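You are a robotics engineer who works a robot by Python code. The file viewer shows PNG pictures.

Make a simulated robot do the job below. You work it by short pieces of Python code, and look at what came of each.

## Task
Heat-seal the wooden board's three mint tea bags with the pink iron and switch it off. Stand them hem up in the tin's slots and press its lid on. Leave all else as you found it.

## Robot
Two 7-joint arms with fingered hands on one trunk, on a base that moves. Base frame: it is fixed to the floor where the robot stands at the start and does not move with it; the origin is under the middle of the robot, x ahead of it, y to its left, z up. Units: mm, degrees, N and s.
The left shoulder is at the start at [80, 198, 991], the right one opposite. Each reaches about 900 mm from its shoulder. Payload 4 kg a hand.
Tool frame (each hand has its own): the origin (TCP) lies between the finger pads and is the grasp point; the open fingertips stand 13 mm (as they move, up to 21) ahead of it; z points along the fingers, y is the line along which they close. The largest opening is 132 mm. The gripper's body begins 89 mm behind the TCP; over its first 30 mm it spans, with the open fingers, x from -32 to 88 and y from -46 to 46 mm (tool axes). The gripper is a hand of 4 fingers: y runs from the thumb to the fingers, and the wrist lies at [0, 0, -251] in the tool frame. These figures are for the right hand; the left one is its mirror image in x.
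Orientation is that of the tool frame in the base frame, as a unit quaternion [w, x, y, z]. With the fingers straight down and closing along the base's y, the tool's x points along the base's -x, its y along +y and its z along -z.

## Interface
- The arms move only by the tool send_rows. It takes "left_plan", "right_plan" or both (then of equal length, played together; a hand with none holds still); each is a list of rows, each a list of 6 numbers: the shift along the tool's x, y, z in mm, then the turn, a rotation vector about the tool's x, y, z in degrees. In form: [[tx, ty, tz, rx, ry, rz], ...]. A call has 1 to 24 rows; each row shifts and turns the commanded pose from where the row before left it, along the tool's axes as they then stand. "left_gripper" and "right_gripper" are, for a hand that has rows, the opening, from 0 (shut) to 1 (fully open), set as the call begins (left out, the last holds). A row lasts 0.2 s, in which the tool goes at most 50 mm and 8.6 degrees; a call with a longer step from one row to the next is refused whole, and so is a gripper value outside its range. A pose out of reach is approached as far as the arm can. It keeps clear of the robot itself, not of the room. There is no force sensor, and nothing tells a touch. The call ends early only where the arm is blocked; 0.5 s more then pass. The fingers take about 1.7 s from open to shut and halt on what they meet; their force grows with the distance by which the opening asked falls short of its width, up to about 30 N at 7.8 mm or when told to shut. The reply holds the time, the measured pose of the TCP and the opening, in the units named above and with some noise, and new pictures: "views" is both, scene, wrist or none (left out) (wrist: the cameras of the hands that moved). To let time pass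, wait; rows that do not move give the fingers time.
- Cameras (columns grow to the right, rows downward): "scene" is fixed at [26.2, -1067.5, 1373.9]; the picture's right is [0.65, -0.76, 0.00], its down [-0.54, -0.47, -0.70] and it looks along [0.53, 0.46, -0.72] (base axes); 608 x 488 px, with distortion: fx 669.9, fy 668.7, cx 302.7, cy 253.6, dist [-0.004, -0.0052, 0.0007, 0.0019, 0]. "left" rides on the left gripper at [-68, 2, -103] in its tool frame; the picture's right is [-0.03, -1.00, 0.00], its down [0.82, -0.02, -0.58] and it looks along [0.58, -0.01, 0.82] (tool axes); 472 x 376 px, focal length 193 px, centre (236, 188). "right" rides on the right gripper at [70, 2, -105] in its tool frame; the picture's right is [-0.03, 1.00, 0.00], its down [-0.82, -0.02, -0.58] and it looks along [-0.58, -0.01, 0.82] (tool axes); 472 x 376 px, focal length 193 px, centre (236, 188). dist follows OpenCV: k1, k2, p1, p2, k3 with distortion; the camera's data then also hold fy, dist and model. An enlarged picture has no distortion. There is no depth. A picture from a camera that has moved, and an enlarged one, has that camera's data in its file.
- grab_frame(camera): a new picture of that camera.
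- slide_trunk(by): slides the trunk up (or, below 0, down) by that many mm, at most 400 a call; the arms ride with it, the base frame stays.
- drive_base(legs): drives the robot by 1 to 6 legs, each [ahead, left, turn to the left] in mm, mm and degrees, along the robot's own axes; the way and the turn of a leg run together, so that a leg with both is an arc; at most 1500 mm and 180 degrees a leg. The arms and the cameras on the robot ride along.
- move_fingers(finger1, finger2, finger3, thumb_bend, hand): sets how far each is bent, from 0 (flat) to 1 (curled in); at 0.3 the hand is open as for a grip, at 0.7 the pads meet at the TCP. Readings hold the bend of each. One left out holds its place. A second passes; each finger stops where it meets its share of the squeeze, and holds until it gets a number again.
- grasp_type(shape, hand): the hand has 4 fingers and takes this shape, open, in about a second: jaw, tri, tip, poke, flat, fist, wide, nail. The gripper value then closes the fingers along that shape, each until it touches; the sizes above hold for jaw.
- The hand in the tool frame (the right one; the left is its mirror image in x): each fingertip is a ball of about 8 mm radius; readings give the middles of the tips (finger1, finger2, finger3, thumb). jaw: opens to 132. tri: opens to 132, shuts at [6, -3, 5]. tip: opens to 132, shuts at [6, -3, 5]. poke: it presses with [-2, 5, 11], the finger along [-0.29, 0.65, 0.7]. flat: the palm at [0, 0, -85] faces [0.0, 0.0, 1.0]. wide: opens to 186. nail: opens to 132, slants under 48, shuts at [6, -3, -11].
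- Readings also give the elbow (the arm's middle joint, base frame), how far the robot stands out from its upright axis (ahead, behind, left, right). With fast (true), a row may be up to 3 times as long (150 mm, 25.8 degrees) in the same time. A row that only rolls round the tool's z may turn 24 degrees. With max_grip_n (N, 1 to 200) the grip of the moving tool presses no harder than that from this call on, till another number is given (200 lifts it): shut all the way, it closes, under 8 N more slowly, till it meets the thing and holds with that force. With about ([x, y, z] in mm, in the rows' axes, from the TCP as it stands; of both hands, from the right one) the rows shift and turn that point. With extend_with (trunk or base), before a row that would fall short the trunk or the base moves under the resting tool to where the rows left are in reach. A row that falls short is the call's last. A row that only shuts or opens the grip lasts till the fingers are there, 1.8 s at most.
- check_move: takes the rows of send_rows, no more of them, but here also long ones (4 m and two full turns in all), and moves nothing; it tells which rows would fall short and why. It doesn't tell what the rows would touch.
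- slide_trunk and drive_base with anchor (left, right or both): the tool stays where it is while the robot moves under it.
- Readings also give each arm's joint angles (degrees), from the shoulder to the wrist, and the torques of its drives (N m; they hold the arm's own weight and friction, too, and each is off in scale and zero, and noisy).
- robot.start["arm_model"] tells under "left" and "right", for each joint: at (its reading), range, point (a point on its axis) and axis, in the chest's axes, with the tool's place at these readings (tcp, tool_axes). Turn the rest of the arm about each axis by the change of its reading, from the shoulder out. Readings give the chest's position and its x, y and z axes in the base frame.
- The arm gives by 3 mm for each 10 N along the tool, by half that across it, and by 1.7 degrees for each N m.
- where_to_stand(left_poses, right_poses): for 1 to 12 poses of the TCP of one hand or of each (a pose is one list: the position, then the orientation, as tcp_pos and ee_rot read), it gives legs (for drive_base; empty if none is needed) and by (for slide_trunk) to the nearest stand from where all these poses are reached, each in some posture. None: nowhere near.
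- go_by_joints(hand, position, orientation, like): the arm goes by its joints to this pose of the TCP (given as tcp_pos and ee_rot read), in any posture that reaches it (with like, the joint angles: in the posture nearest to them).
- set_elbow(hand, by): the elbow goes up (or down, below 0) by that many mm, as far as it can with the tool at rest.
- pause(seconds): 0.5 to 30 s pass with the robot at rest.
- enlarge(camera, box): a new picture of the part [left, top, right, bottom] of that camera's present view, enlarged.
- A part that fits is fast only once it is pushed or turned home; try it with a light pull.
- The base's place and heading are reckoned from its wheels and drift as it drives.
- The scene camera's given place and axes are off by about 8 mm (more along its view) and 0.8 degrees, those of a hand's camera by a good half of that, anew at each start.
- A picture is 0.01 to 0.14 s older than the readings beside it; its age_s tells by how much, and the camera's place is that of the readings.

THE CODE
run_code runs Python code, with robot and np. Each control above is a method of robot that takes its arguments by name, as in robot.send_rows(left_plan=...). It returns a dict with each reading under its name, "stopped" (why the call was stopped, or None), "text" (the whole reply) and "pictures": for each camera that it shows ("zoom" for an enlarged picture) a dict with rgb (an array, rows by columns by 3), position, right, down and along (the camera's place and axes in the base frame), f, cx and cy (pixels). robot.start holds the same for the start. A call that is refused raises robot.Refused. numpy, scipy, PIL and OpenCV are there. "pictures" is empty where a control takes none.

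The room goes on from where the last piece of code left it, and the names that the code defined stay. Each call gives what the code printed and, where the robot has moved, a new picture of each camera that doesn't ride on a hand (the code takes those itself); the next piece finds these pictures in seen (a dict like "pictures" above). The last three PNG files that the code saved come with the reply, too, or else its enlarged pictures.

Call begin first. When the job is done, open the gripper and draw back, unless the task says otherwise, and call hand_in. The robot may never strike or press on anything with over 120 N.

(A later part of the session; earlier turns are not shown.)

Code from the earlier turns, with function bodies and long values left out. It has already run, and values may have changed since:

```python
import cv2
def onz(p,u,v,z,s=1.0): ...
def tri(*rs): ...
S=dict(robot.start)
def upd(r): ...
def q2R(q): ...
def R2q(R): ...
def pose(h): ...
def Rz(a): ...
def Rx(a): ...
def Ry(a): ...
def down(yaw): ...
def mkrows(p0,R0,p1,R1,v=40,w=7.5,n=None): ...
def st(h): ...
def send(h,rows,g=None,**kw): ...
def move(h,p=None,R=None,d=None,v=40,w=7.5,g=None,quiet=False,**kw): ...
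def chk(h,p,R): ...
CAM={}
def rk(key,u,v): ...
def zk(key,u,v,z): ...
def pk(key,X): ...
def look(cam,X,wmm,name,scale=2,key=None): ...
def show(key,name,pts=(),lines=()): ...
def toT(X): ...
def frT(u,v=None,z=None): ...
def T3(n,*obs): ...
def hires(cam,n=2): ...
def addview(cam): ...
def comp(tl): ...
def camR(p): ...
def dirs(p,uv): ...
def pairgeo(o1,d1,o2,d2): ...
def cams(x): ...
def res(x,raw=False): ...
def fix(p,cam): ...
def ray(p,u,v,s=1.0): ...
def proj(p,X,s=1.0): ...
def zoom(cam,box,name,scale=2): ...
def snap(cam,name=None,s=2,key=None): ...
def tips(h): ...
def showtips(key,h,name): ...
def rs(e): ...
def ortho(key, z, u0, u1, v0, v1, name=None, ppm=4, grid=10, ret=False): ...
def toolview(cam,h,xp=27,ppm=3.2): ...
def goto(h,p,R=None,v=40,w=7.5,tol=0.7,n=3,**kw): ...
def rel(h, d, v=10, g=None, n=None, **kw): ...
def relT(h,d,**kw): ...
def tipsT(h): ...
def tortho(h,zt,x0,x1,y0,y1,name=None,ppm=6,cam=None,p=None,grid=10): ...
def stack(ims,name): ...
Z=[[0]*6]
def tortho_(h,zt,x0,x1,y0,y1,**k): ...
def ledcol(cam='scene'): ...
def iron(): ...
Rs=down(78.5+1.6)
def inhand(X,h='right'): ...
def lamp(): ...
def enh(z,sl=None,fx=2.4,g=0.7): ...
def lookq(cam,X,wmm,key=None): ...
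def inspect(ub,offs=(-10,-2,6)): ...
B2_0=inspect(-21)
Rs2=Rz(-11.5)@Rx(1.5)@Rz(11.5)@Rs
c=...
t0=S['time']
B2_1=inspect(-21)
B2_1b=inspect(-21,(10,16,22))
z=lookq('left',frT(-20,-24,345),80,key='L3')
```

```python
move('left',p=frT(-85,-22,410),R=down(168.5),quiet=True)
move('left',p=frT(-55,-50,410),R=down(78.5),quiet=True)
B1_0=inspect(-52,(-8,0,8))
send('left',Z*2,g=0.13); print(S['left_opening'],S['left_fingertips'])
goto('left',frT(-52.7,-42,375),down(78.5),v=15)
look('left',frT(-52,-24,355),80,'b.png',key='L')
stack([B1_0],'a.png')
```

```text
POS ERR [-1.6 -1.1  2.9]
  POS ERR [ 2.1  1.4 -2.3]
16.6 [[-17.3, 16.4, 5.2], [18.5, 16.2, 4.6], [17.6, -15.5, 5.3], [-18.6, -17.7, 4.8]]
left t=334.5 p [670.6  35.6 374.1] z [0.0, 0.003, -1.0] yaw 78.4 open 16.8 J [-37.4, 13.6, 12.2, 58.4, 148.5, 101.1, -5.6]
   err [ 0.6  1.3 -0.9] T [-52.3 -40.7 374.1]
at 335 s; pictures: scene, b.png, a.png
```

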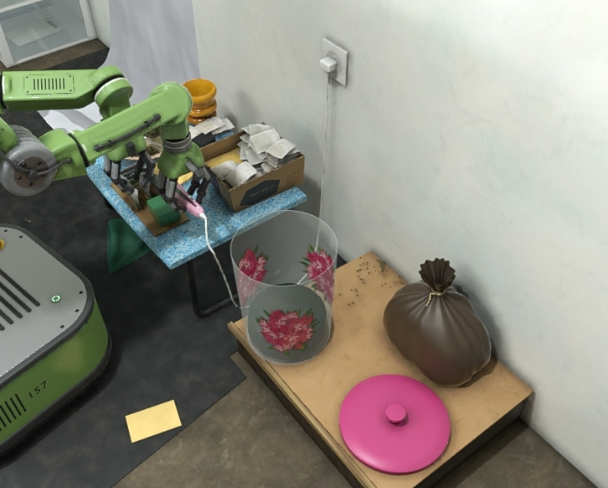

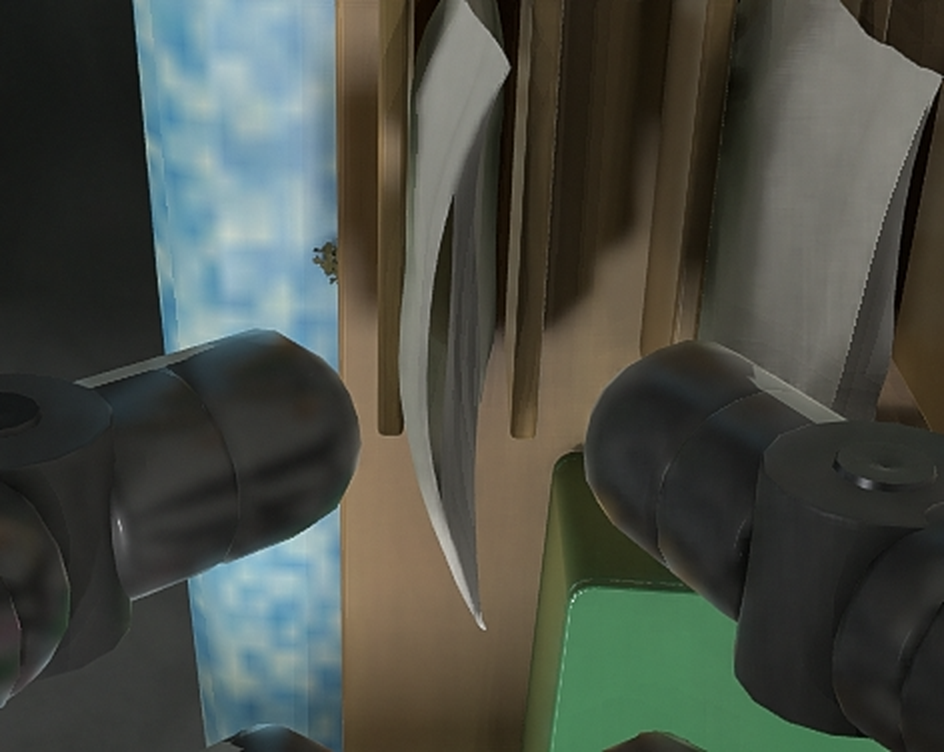

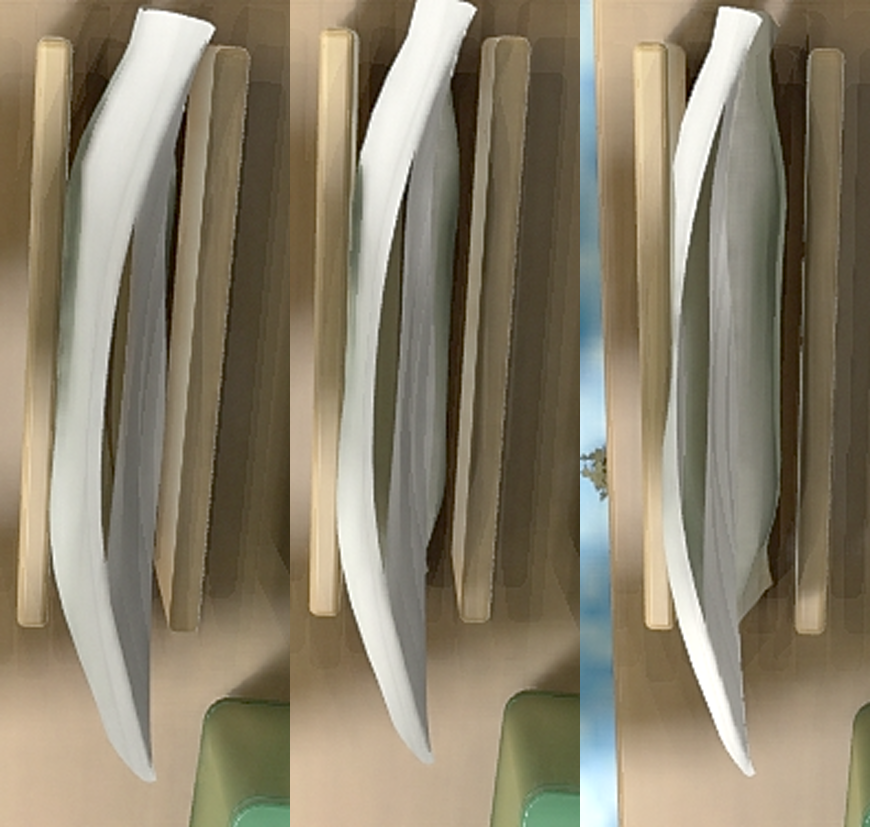

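```python
goto('left',frT(-53.2,-41,353),down(78.5),v=5,n=1)
a=enh(lookq('left',frT(-52,-24,352),80),np.s_[:,130:342],2.0)
send('left',Z*2,g=0,max_grip_n=6); upd(robot.pause(seconds=1.5)); print(S['left_opening'],S['left_fingertips'])
b=enh(lookq('left',frT(-52,-24,352),80),np.s_[:,130:342],2.0)
send('left',Z*2,g=0.13); upd(robot.pause(seconds=0.5))
c=enh(lookq('left',frT(-52,-24,352),80),np.s_[:,130:342],2.0)
stack([np.hstack([a,b,c])],'b.png')
rel('left',[0,0,36],v=9); send('left',Z,g=0.6)
B1_1=inspect(-52,(-8,0,8)); stack([B1_1],'a.png')
```

```text
left t=336.5 p [669.1  35.4 352.8] z [0.003, 0.003, -1.0] yaw 79.0 open 16.8 J [-37.5, 15.7, 9.2, 55.0, 150.9, 95.6, -2.6]
   err [-0.6 -0.  -0.2] T [-53.8 -41.1 352.8]
0.0 [[-18.4, 9.8, 6.7], [17.9, 6.5, 6.0], [18.1, -5.3, 5.9], [-18.3, -7.4, 5.9]]
at 347 s; pictures: scene, b.png, a.png
```

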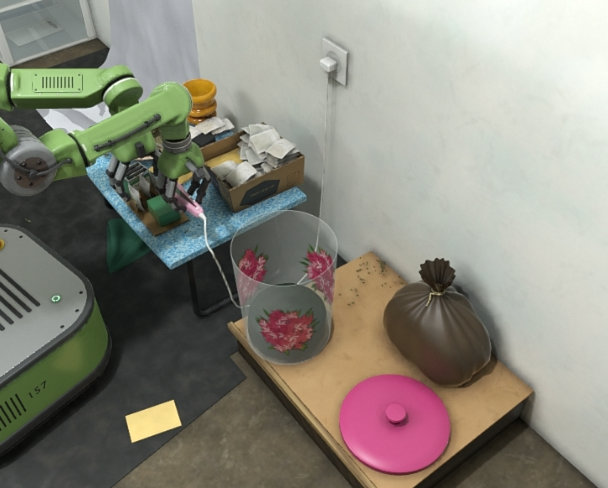

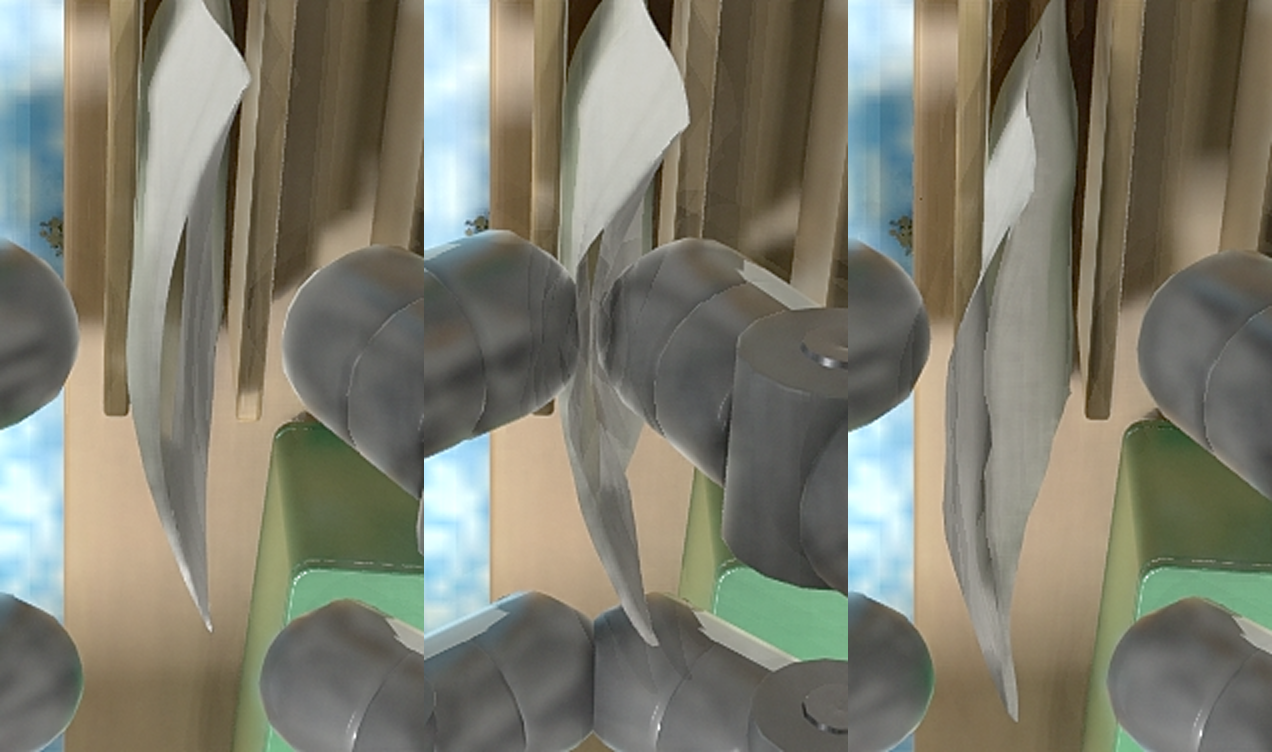

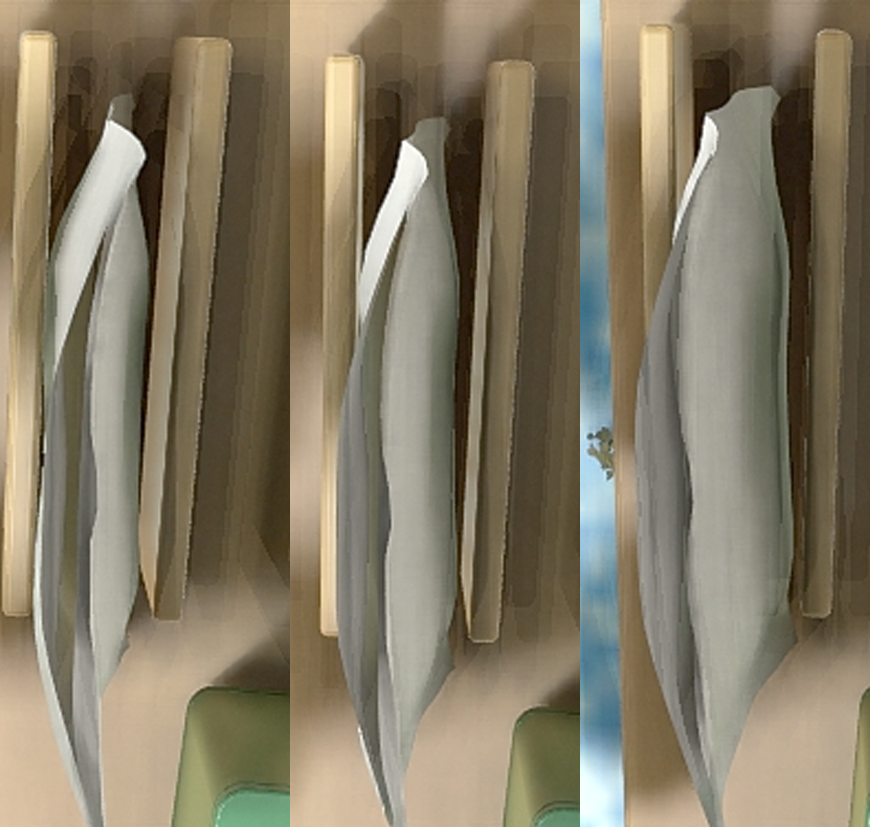

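```python
move('left',p=frT(-55,20,440),R=down(78.5),quiet=True)
move('left',p=frT(-150,150,480),R=down(78.5),quiet=True)
move('right',p=frT(50,-200,420),R=Rs,v=20)
stack([iron()],'c.png')
z=lookq('scene',frT(-20,-24,335),100,key='S'); stack([enh(z,np.s_[110:380,140:470],fx=3.4,g=1)],'a.png')
z=lookq('left',frT(-20,-24,335),100,key='L'); stack([enh(z,np.s_[:,:],fx=2.2,g=1)],'b.png')
```

```text
right t=351.9 p [ 740.6 -141.4  420.6] z [-0.003, 0.0, -1.0] yaw 79.9 open 24.7 J [7.0, 4.9, 20.6, 68.8, 141.5, 115.7, -35.2]
at 352 s; pictures: scene, c.png, a.png, b.png
```

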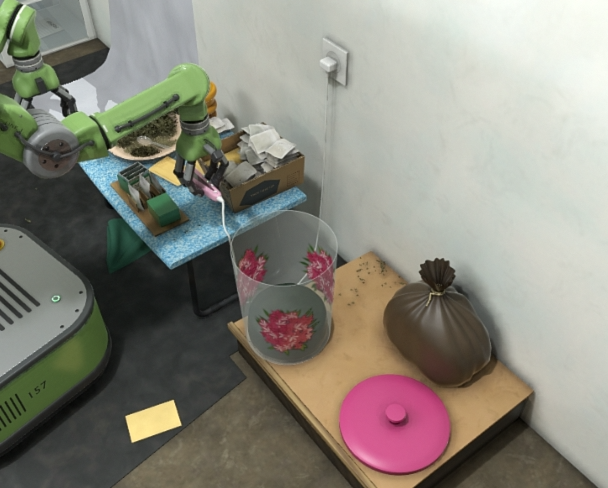

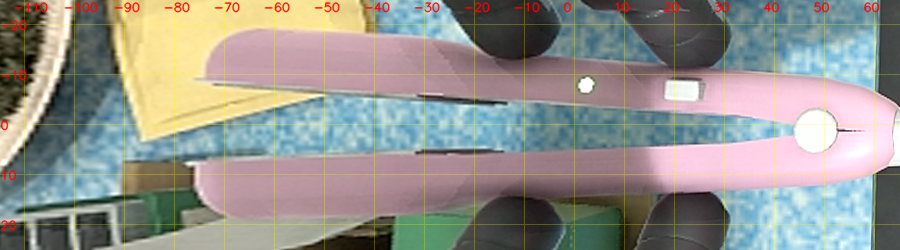

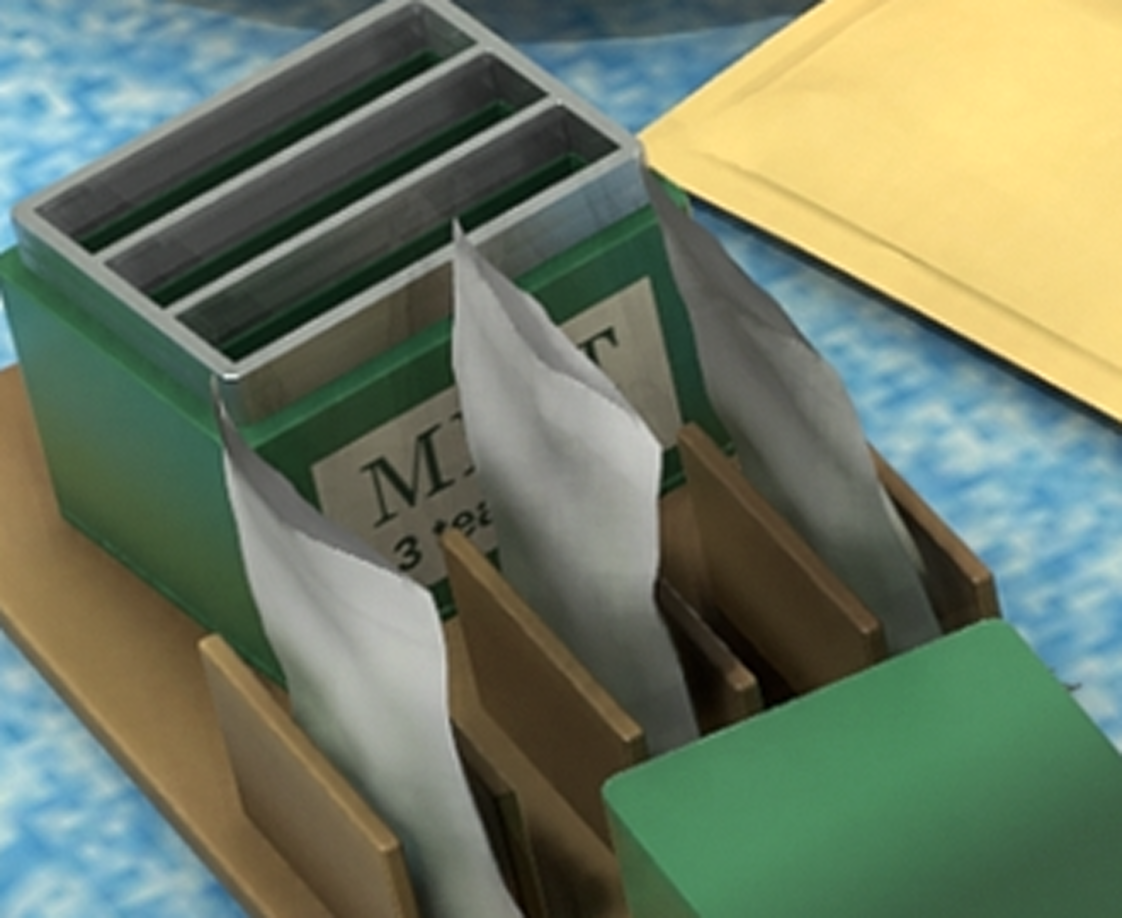

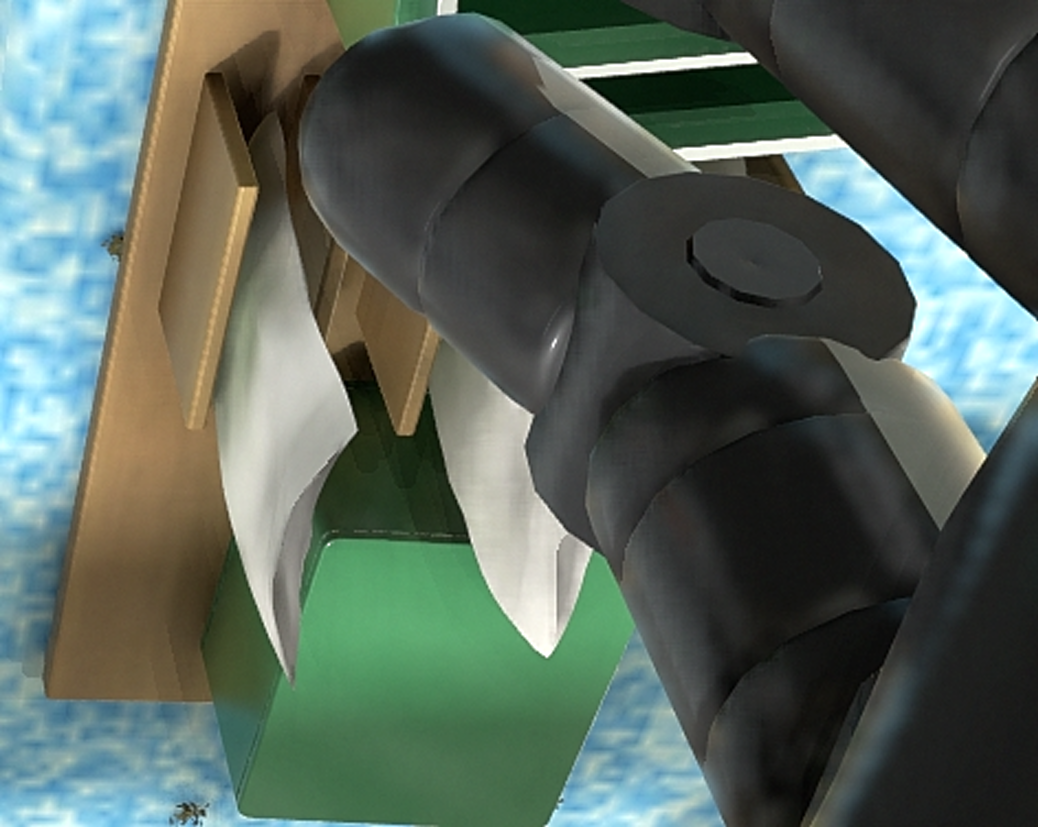

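```python
send('right',Z,g=0,max_grip_n=6)
move('right',p=frT(49,-180,380),R=down(79.5),v=10)
move('right',p=frT(49,-180,322),R=down(79.5),v=8)
send('right',Z,g=0,max_grip_n=2.2); upd(robot.pause(seconds=1))
ims=[iron()]
goto('right',frT(49,-180,297),down(79.5),v=3,n=1); ims.append(iron()); print(S['right_joint torques'][:4])
send('right',Z*2,g=0.33); ims.append(iron())
stack(ims,'c.png')
a=enh(CAM['Lc'],np.s_[0:376,190:290],3,0.55); b=enh(CAM['Rc'],np.s_[0:376,190:290],3,0.55)
stack([np.hstack([a,b])],'a.png')
look('scene',frT(50,-160,300),240,'b.png',scale=1.6,key='S')
```

```text
right t=354.4 p [ 740.7 -121.5  379.5] z [-0.003, -0.003, -1.0] yaw 79.4 open 23.7 J [4.1, 8.2, 14.9, 64.1, 146.5, 105.6, -26.8]
right t=356.6 p [ 743.  -120.5  321.8] z [0.006, -0.001, -1.0] yaw 79.5 open 23.7 J [4.0, 15.1, 7.0, 52.9, 153.9, 88.7, -19.3]
  POS ERR [3.  1.1 8.8]
right t=361.1 p [ 745.  -121.5  305.4] z [0.002, 0.007, -1.0] yaw 79.5 open 25.3 J [4.4, 20.1, 3.1, 46.3, 156.8, 82.4, -17.6]
   err [ 2.9 -0.3  8.4] T [  51.9 -179.8  305.4]
[0.33, 6.51, 2.76, 0.53]
at 363 s; pictures: scene, c.png, a.png, b.png
```

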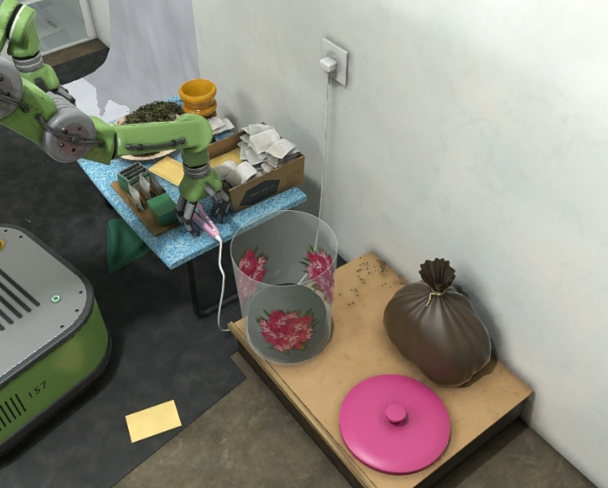

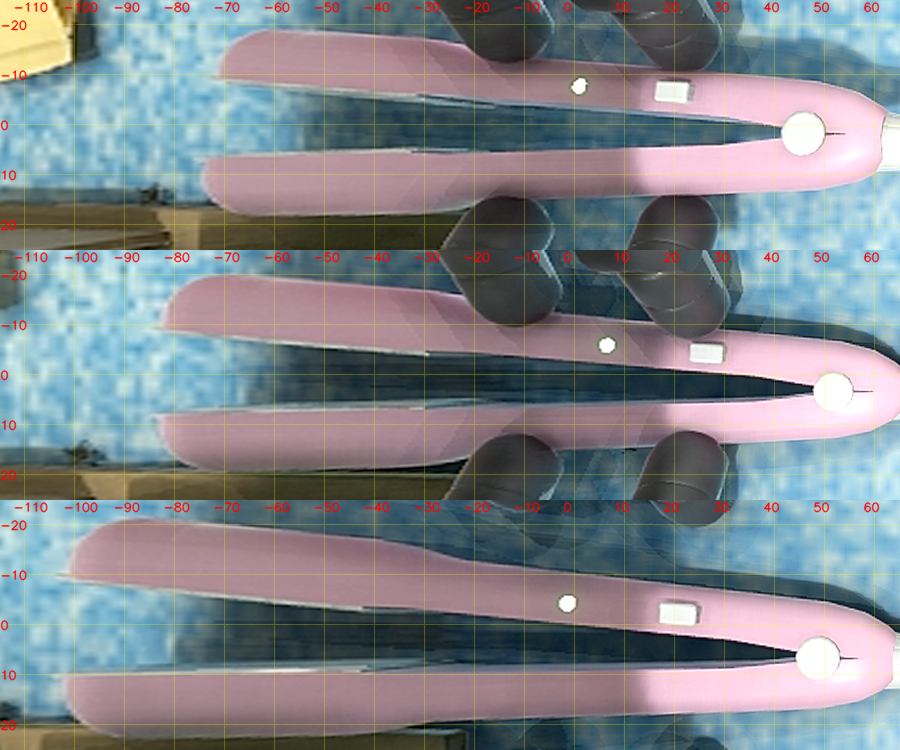

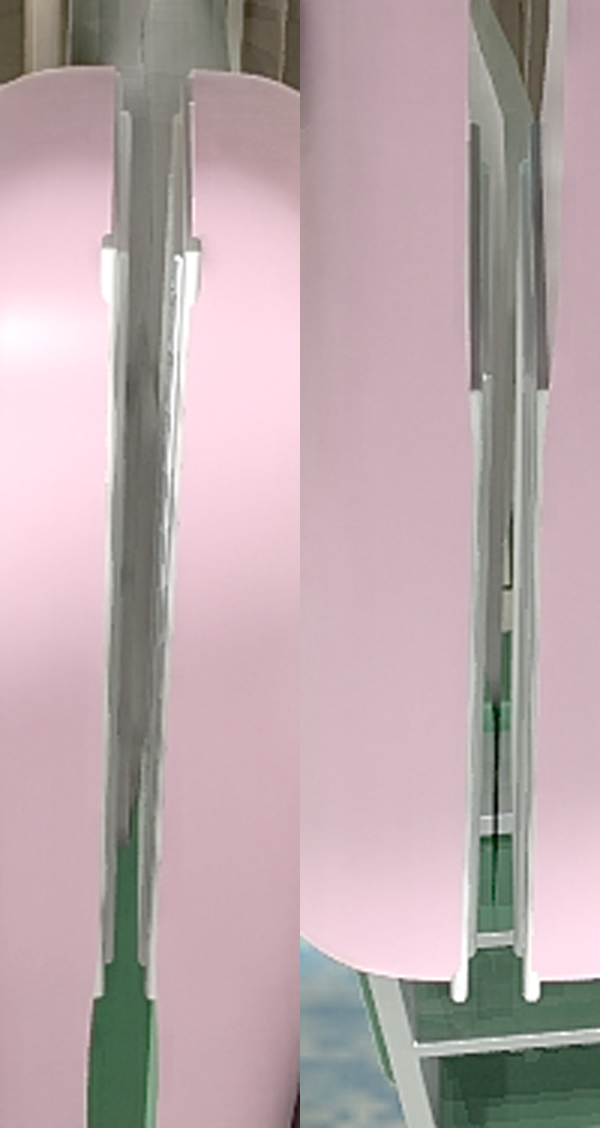

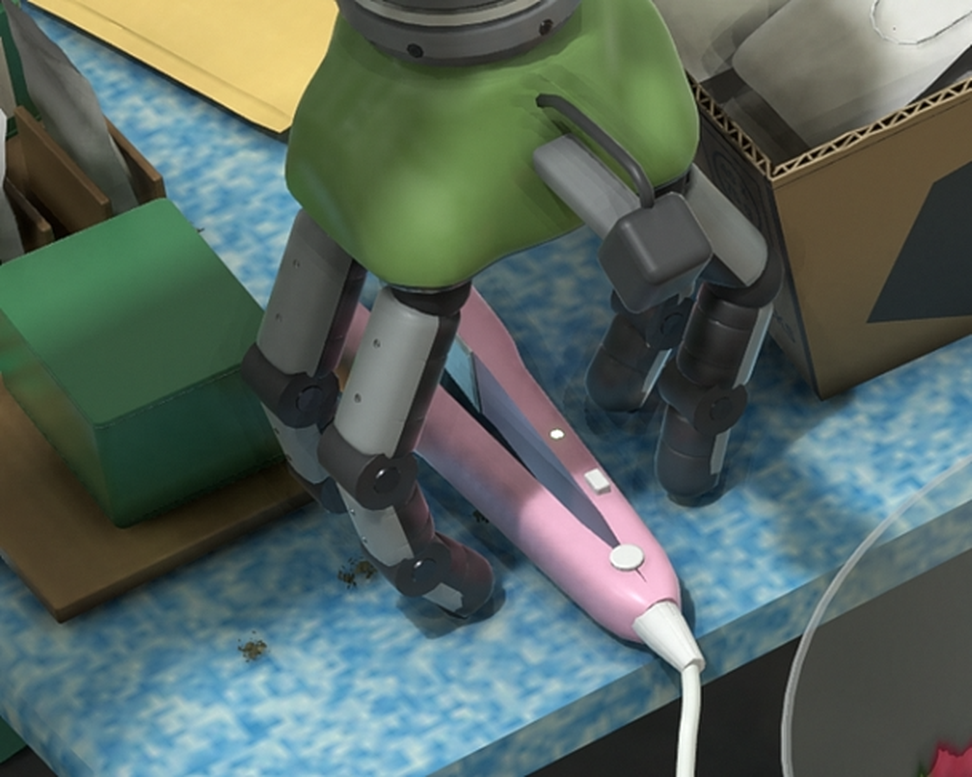

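```python
rel('right',[0,0,36],v=9)
goto('right',frT(45,-167,335),down(78.5),v=15)
stack([tortho_('right',335-299,-100,80,-30,30,ppm=5)],'a.png')
look('right',frT(47,-150,299),200,'b.png',key='R')
```

```text
right t=366.3 p [ 740.1 -107.1  334.8] z [0.003, 0.005, -1.0] yaw 78.6 open 43.1 J [2.6, 12.7, 9.2, 55.9, 152.6, 92.7, -18.8]
   err [-0.7  0.5 -0.2] T [  44.2 -166.6  334.8]
at 366 s; pictures: scene, a.png, b.png
```

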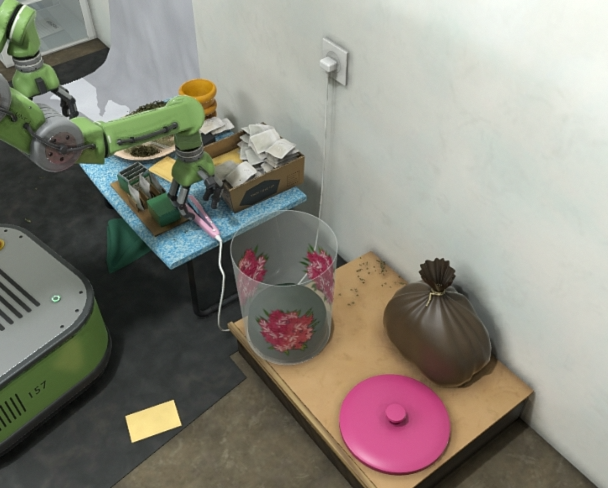

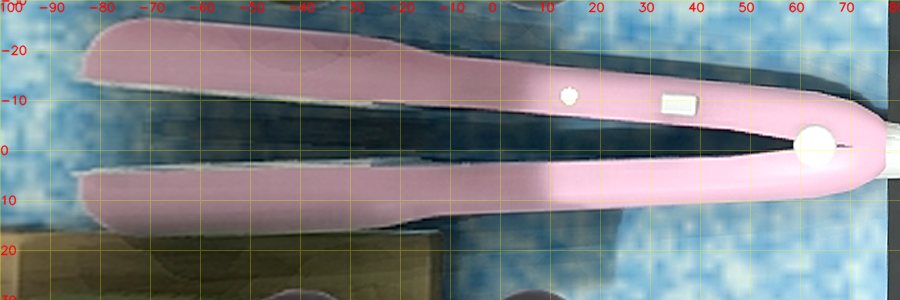

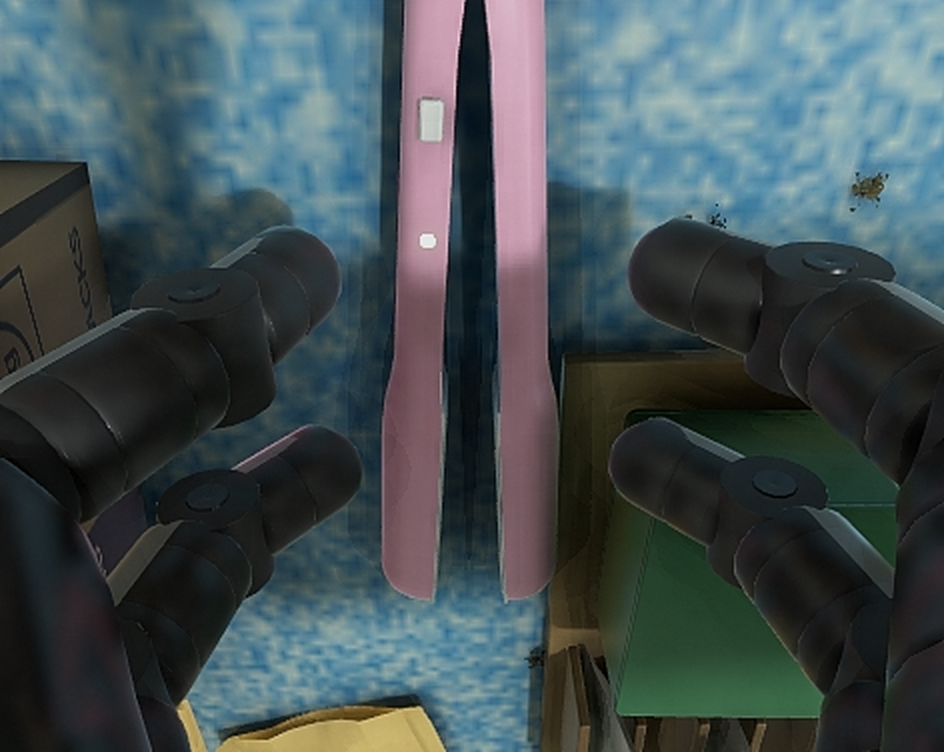

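```python
Rg=down(76.9)
goto('right',frT(46.6,-172.8,297.5),Rg,v=10,tol=0.6); print(S['right_joint torques'][:4])
for i in range(3):
    if pose('right')[0][2]<295.6: break
    rel('right',[0,0,-0.9]); print(toT(pose('right')[0]),S['right_joint torques'][:4])
send('right',Z*2,g=0,max_grip_n=2.0); upd(robot.pause(seconds=1.5)); print(S['right_fingertips'])
def iron(): return tortho_('right',-2.5,-105,75,-25,25,ppm=5)
ims=[iron()]
send('right',Z,g=0,max_grip_n=12); ims.append(iron())
rel('right',[0,0,20],v=5); rel('right',[0,0,75],v=14)
Rs=down(78.5)
move('right',p=frT(-19,-84,385),R=Rs,v=14,w=2); ims.append(iron())
move('left',p=frT(-21,45,410),R=down(78.5))
send('right',Z,g=0,max_grip_n=2.2); upd(robot.pause(seconds=1.5)); ims.append(iron())
stack(ims,'a.png')
look('right',frT(-19,-24,365),90,'b.png',key='R')
look('left',frT(-19,-24,365),90,'c.png',key='L')
```

```text
right t=369.3 p [ 740.4 -114.1  297.2] z [-0.0, -0.003, -1.0] yaw 77.1 open 43.1 J [3.1, 18.8, 3.2, 47.1, 156.4, 81.8, -13.4]
   err [-0.8 -0.5 -0.3] T [  45.9 -173.4  297.2]
[0.4, 12.63, 9.21, 5.66]
[  46.2 -172.7  295.9] [0.01, 13.06, 9.04, 5.2]
[  46.3 -172.6  295.6] [-0.04, 12.98, 8.86, 5.07]
[  46.3 -172.2  294.3] [0.53, 13.11, 8.33, 5.03]
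[[17.7, 22.5, 5.2], [-18.0, 22.6, 5.2], [-17.9, -22.3, 4.8], [19.1, -18.7, 4.7]]
right t=380.2 p [694.6 -13.  386.7] z [0.0, 0.003, -1.0] yaw 78.6 open 22.3 J [-11.4, -1.6, 18.8, 72.4, 145.2, 108.7, -11.9]
left t=381.6 p [718.3 111.2 411. ] z [-0.004, 0.005, -1.0] yaw 78.4 open 79.6 J [-25.9, 10.6, 17.1, 62.9, 144.0, 110.5, -21.6]
at 384 s; pictures: scene, a.png, b.png, c.png
```

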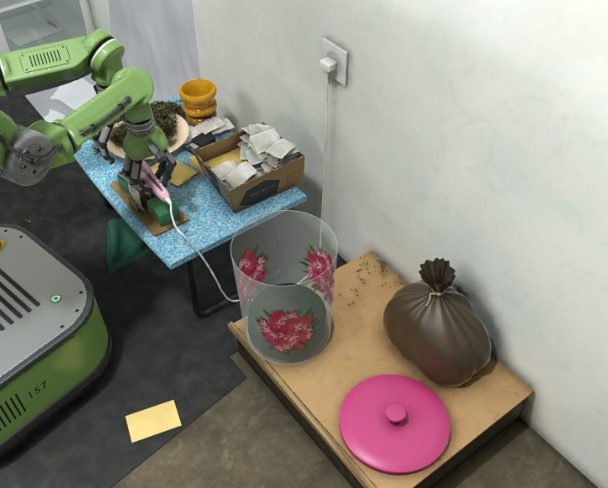

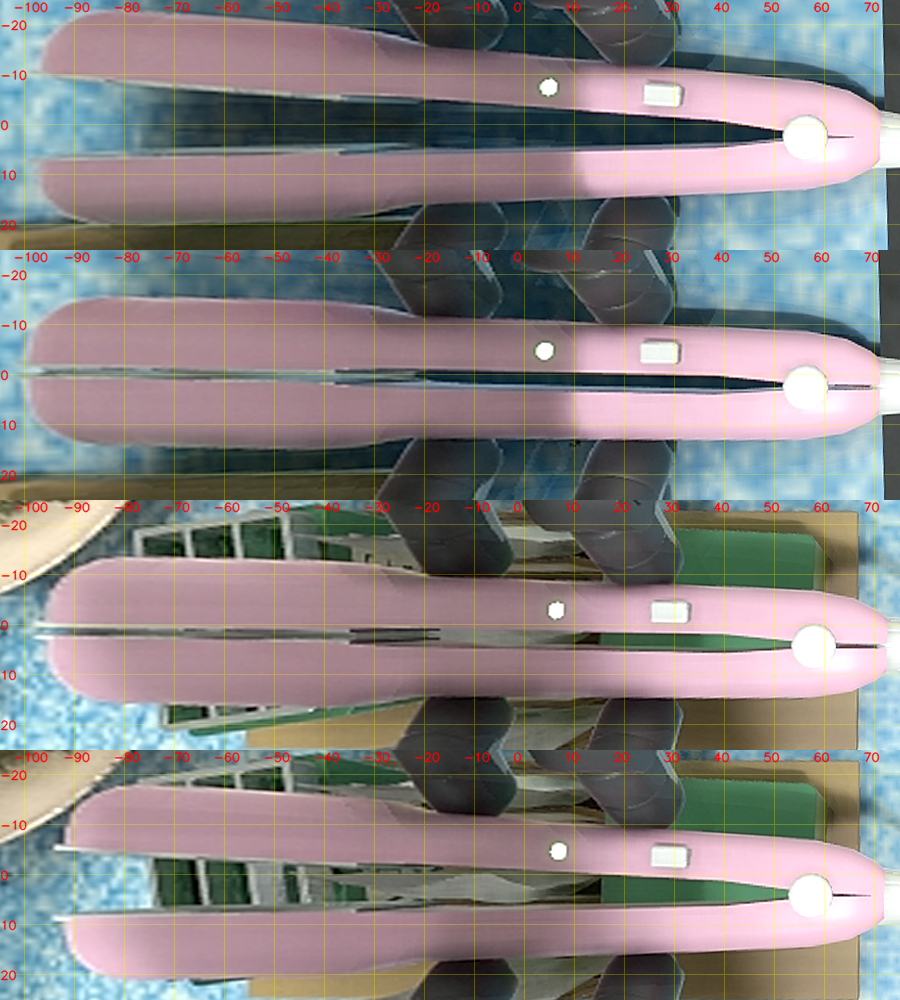

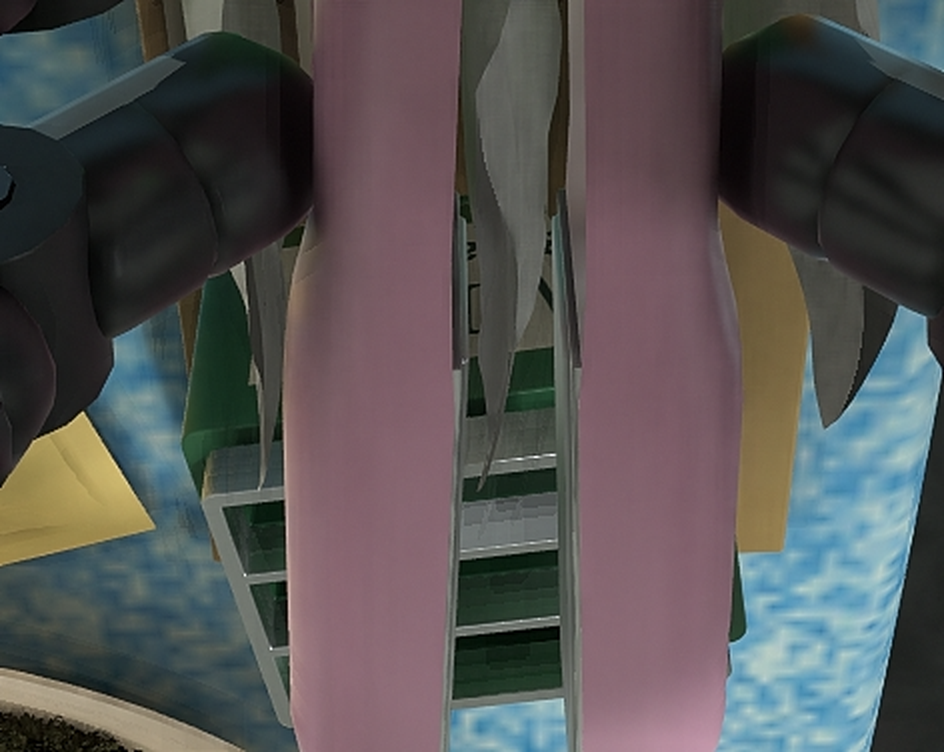

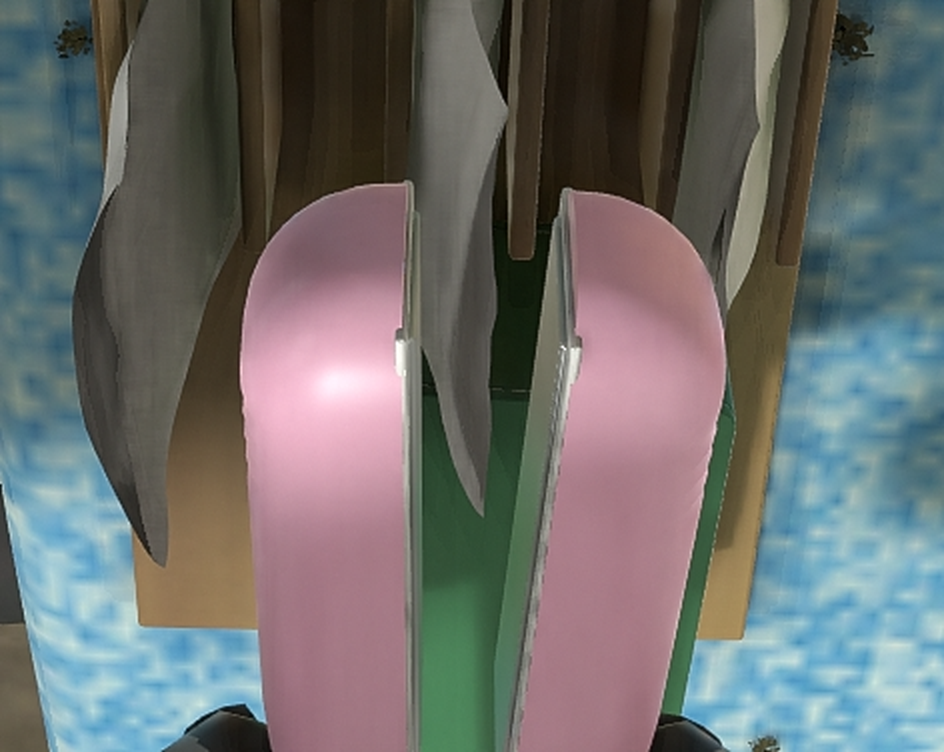

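```python
send('right',Z,g=0,max_grip_n=1.9); upd(robot.pause(seconds=1.0))
goto('right',frT(-17,-84,376),down(77.6),v=5,n=1)
stack([iron()],'a.png')
look('right',frT(-19,-20,372),100,'b.png',key='R')
look('left',frT(-19,-26,370),100,'c.png',key='L')
```

```text
right t=387.6 p [695.9 -14.  375.7] z [0.003, -0.0, -1.0] yaw 77.6 open 23.4 J [-11.5, -0.5, 17.5, 70.9, 146.1, 106.2, -9.6]
   err [-0.7 -0.1 -0.3] T [-17.7 -84.2 375.7]
at 388 s; pictures: scene, a.png, b.png, c.png
```

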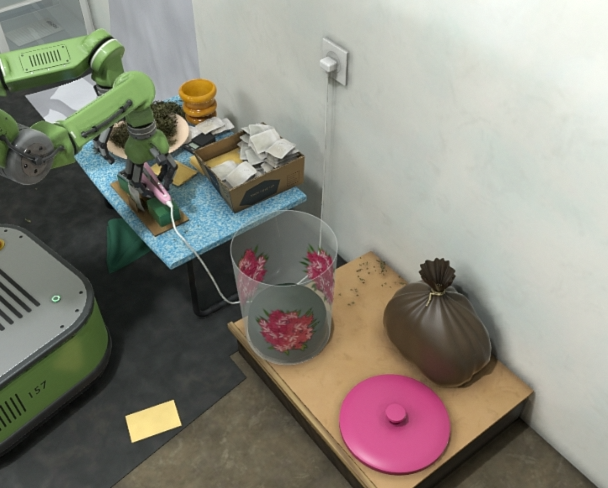

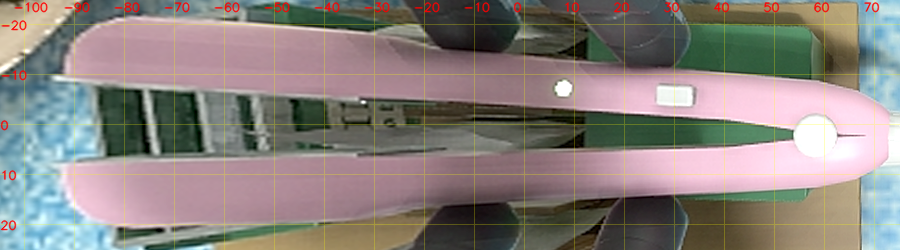

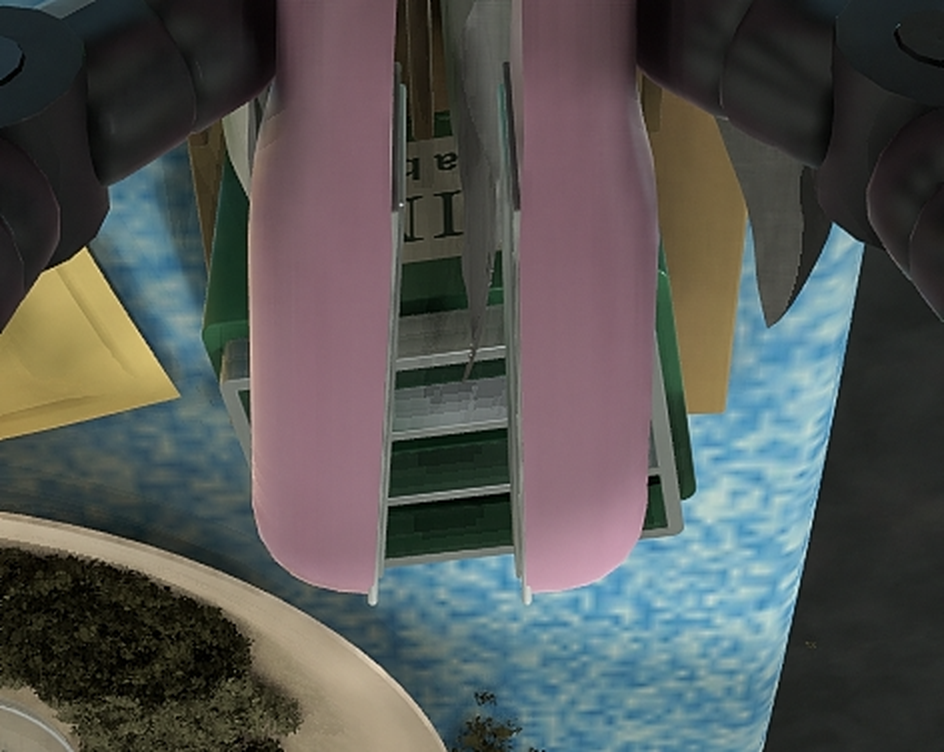

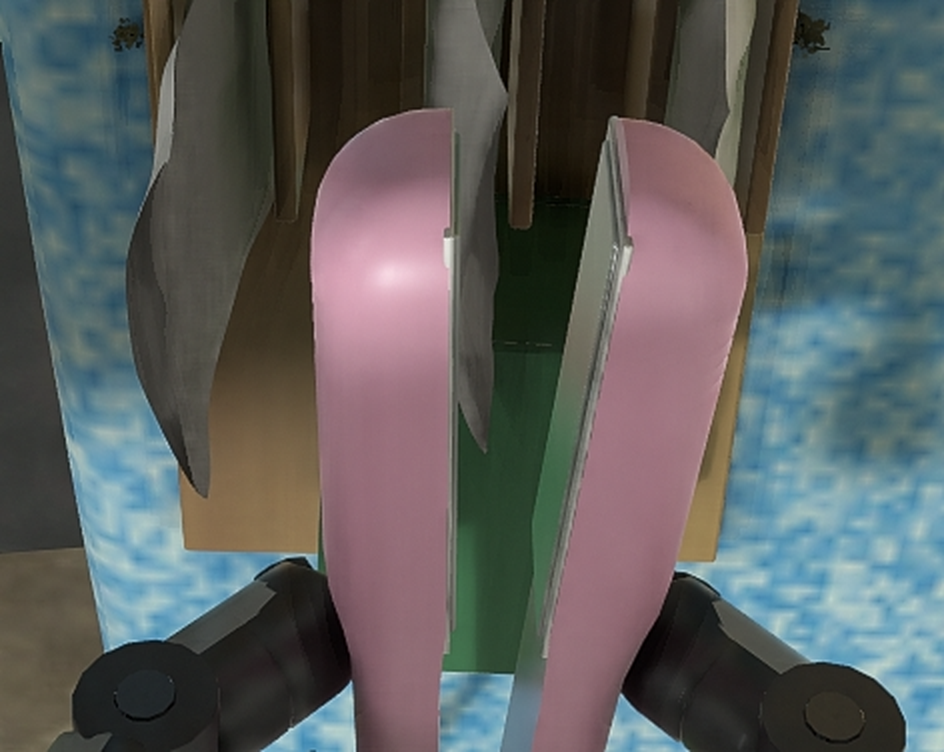

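```python
c=[T3('far tip top',('R',373,603),('L',628,239)),T3('near tip top',('R',528,603),('L',447,232)),
T3('far rear top',('R',396,212),('L',545,658)),T3('near rear top',('R',517,211),('L',445,654))]
for X in c: print(inhand(X))
T3('b2 L',('R',463,382),('L',506,92));print(toT(zk('L',487,452,354)))
T3('b1 L',('R',770,326),('L',166,163))
goto('right',frT(-20.3,-84,373),down(78.6),v=5,n=2,tol=0.6)
look('left',frT(-19,-26,365),100,'a.png',key='L')
```

```text
far tip top [724.2  69.8 382.5] T [ -6.6   3.5 382.5] [0.5, 0.5]
near tip top [707.7  73.5 382.6] T [-23.5   3.9 382.6] [0.6, 0.6]
far rear top [707.5  13.  382.7] T [-11.6 -55.4 382.7] [0.6, 0.6]
near rear top [697.   15.4 382.6] T [-22.5 -55.2 382.6] [0.5, 0.5]
[-87.9  -9.6  -6.7]
[-88.    7.3  -6.9]
[-28.9  -5.6  -6.9]
[-29.    5.3  -7. ]
b2 L [713.   69.3 354.7] T [-17.5   0.9 354.7] [0.5, 0.5]
[-17.4 -52.4 354. ]
b1 L [675.5  67.1 355.7] T [-53.8  -8.8 355.7] [0.5, 0.5]
right t=388.9 p [694.  -12.8 375.1] z [-0.012, -0.002, -1.0] yaw 78.4 open 25.2 J [-11.6, -0.1, 17.3, 70.2, 146.1, 106.6, -10.6]
   err [0.6 0.5 2.1] T [-19.8 -83.4 375.1]
at 389 s; pictures: scene, a.png
```

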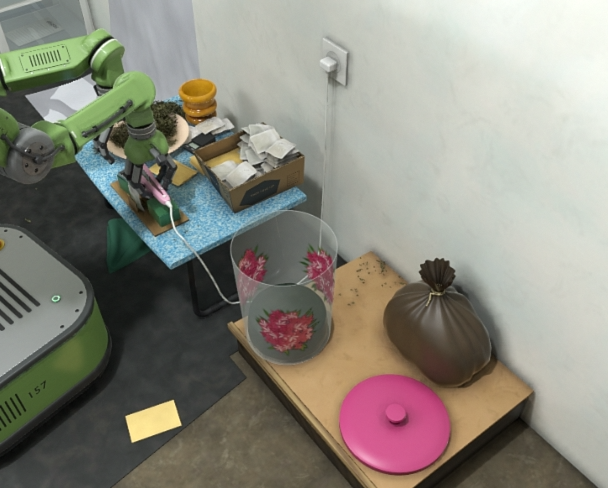

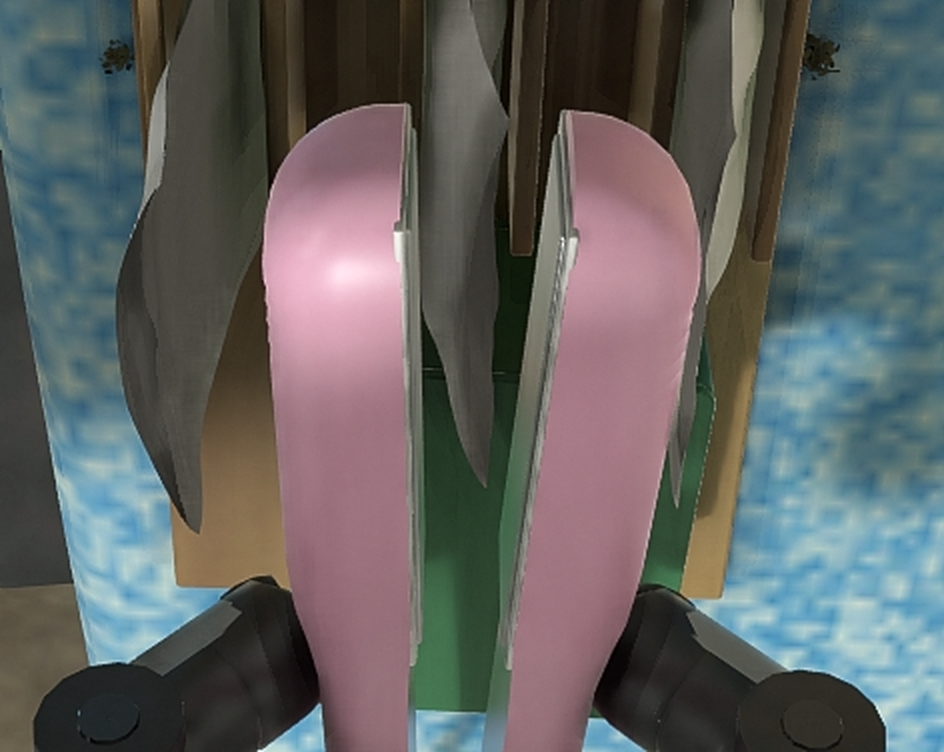

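```python
rel('right',[0,0,-28],v=4); print(toT(pose('right')[0]),S['time'])
a=enh(lookq('left',frT(-19,-26,350),100),np.s_[:,100:372],1.7,0.9)
t0=S['time']; send('right',Z,g=0,max_grip_n=200); print(S['time']-t0,S['right_fingertips'])
upd(robot.pause(seconds=3.5))
b=enh(lookq('left',frT(-19,-26,350),100,key='Lc'),np.s_[:,100:372],1.7,0.9); lookq('right',frT(-19,-24,352),90,key='Rc')
upd(robot.pause(seconds=0.8))
send('right',Z,g=0,max_grip_n=1.9); print(S['time']-t0); upd(robot.pause(seconds=1.2)); print(S['right_fingertips'])
c=enh(lookq('left',frT(-19,-26,350),100),np.s_[:,100:372],1.7,0.9)
stack([np.hstack([a,b,c])],'a.png')
show('Lc','b.png'); show('Rc','c.png')
```

```text
[-20.3 -84.5 345.2] 390.7
0.9000000000000341 [[17.6, 18.1, 4.2], [-18.1, 16.8, 4.0], [-17.8, -15.4, 2.6], [17.5, -14.9, 4.6]]
6.199999999999989
[[18.1, 20.0, 5.8], [-18.2, 20.0, 5.6], [-17.6, -19.2, 5.4], [18.0, -16.5, 6.1]]
at 398 s; pictures: scene, a.png, b.png, c.png
```

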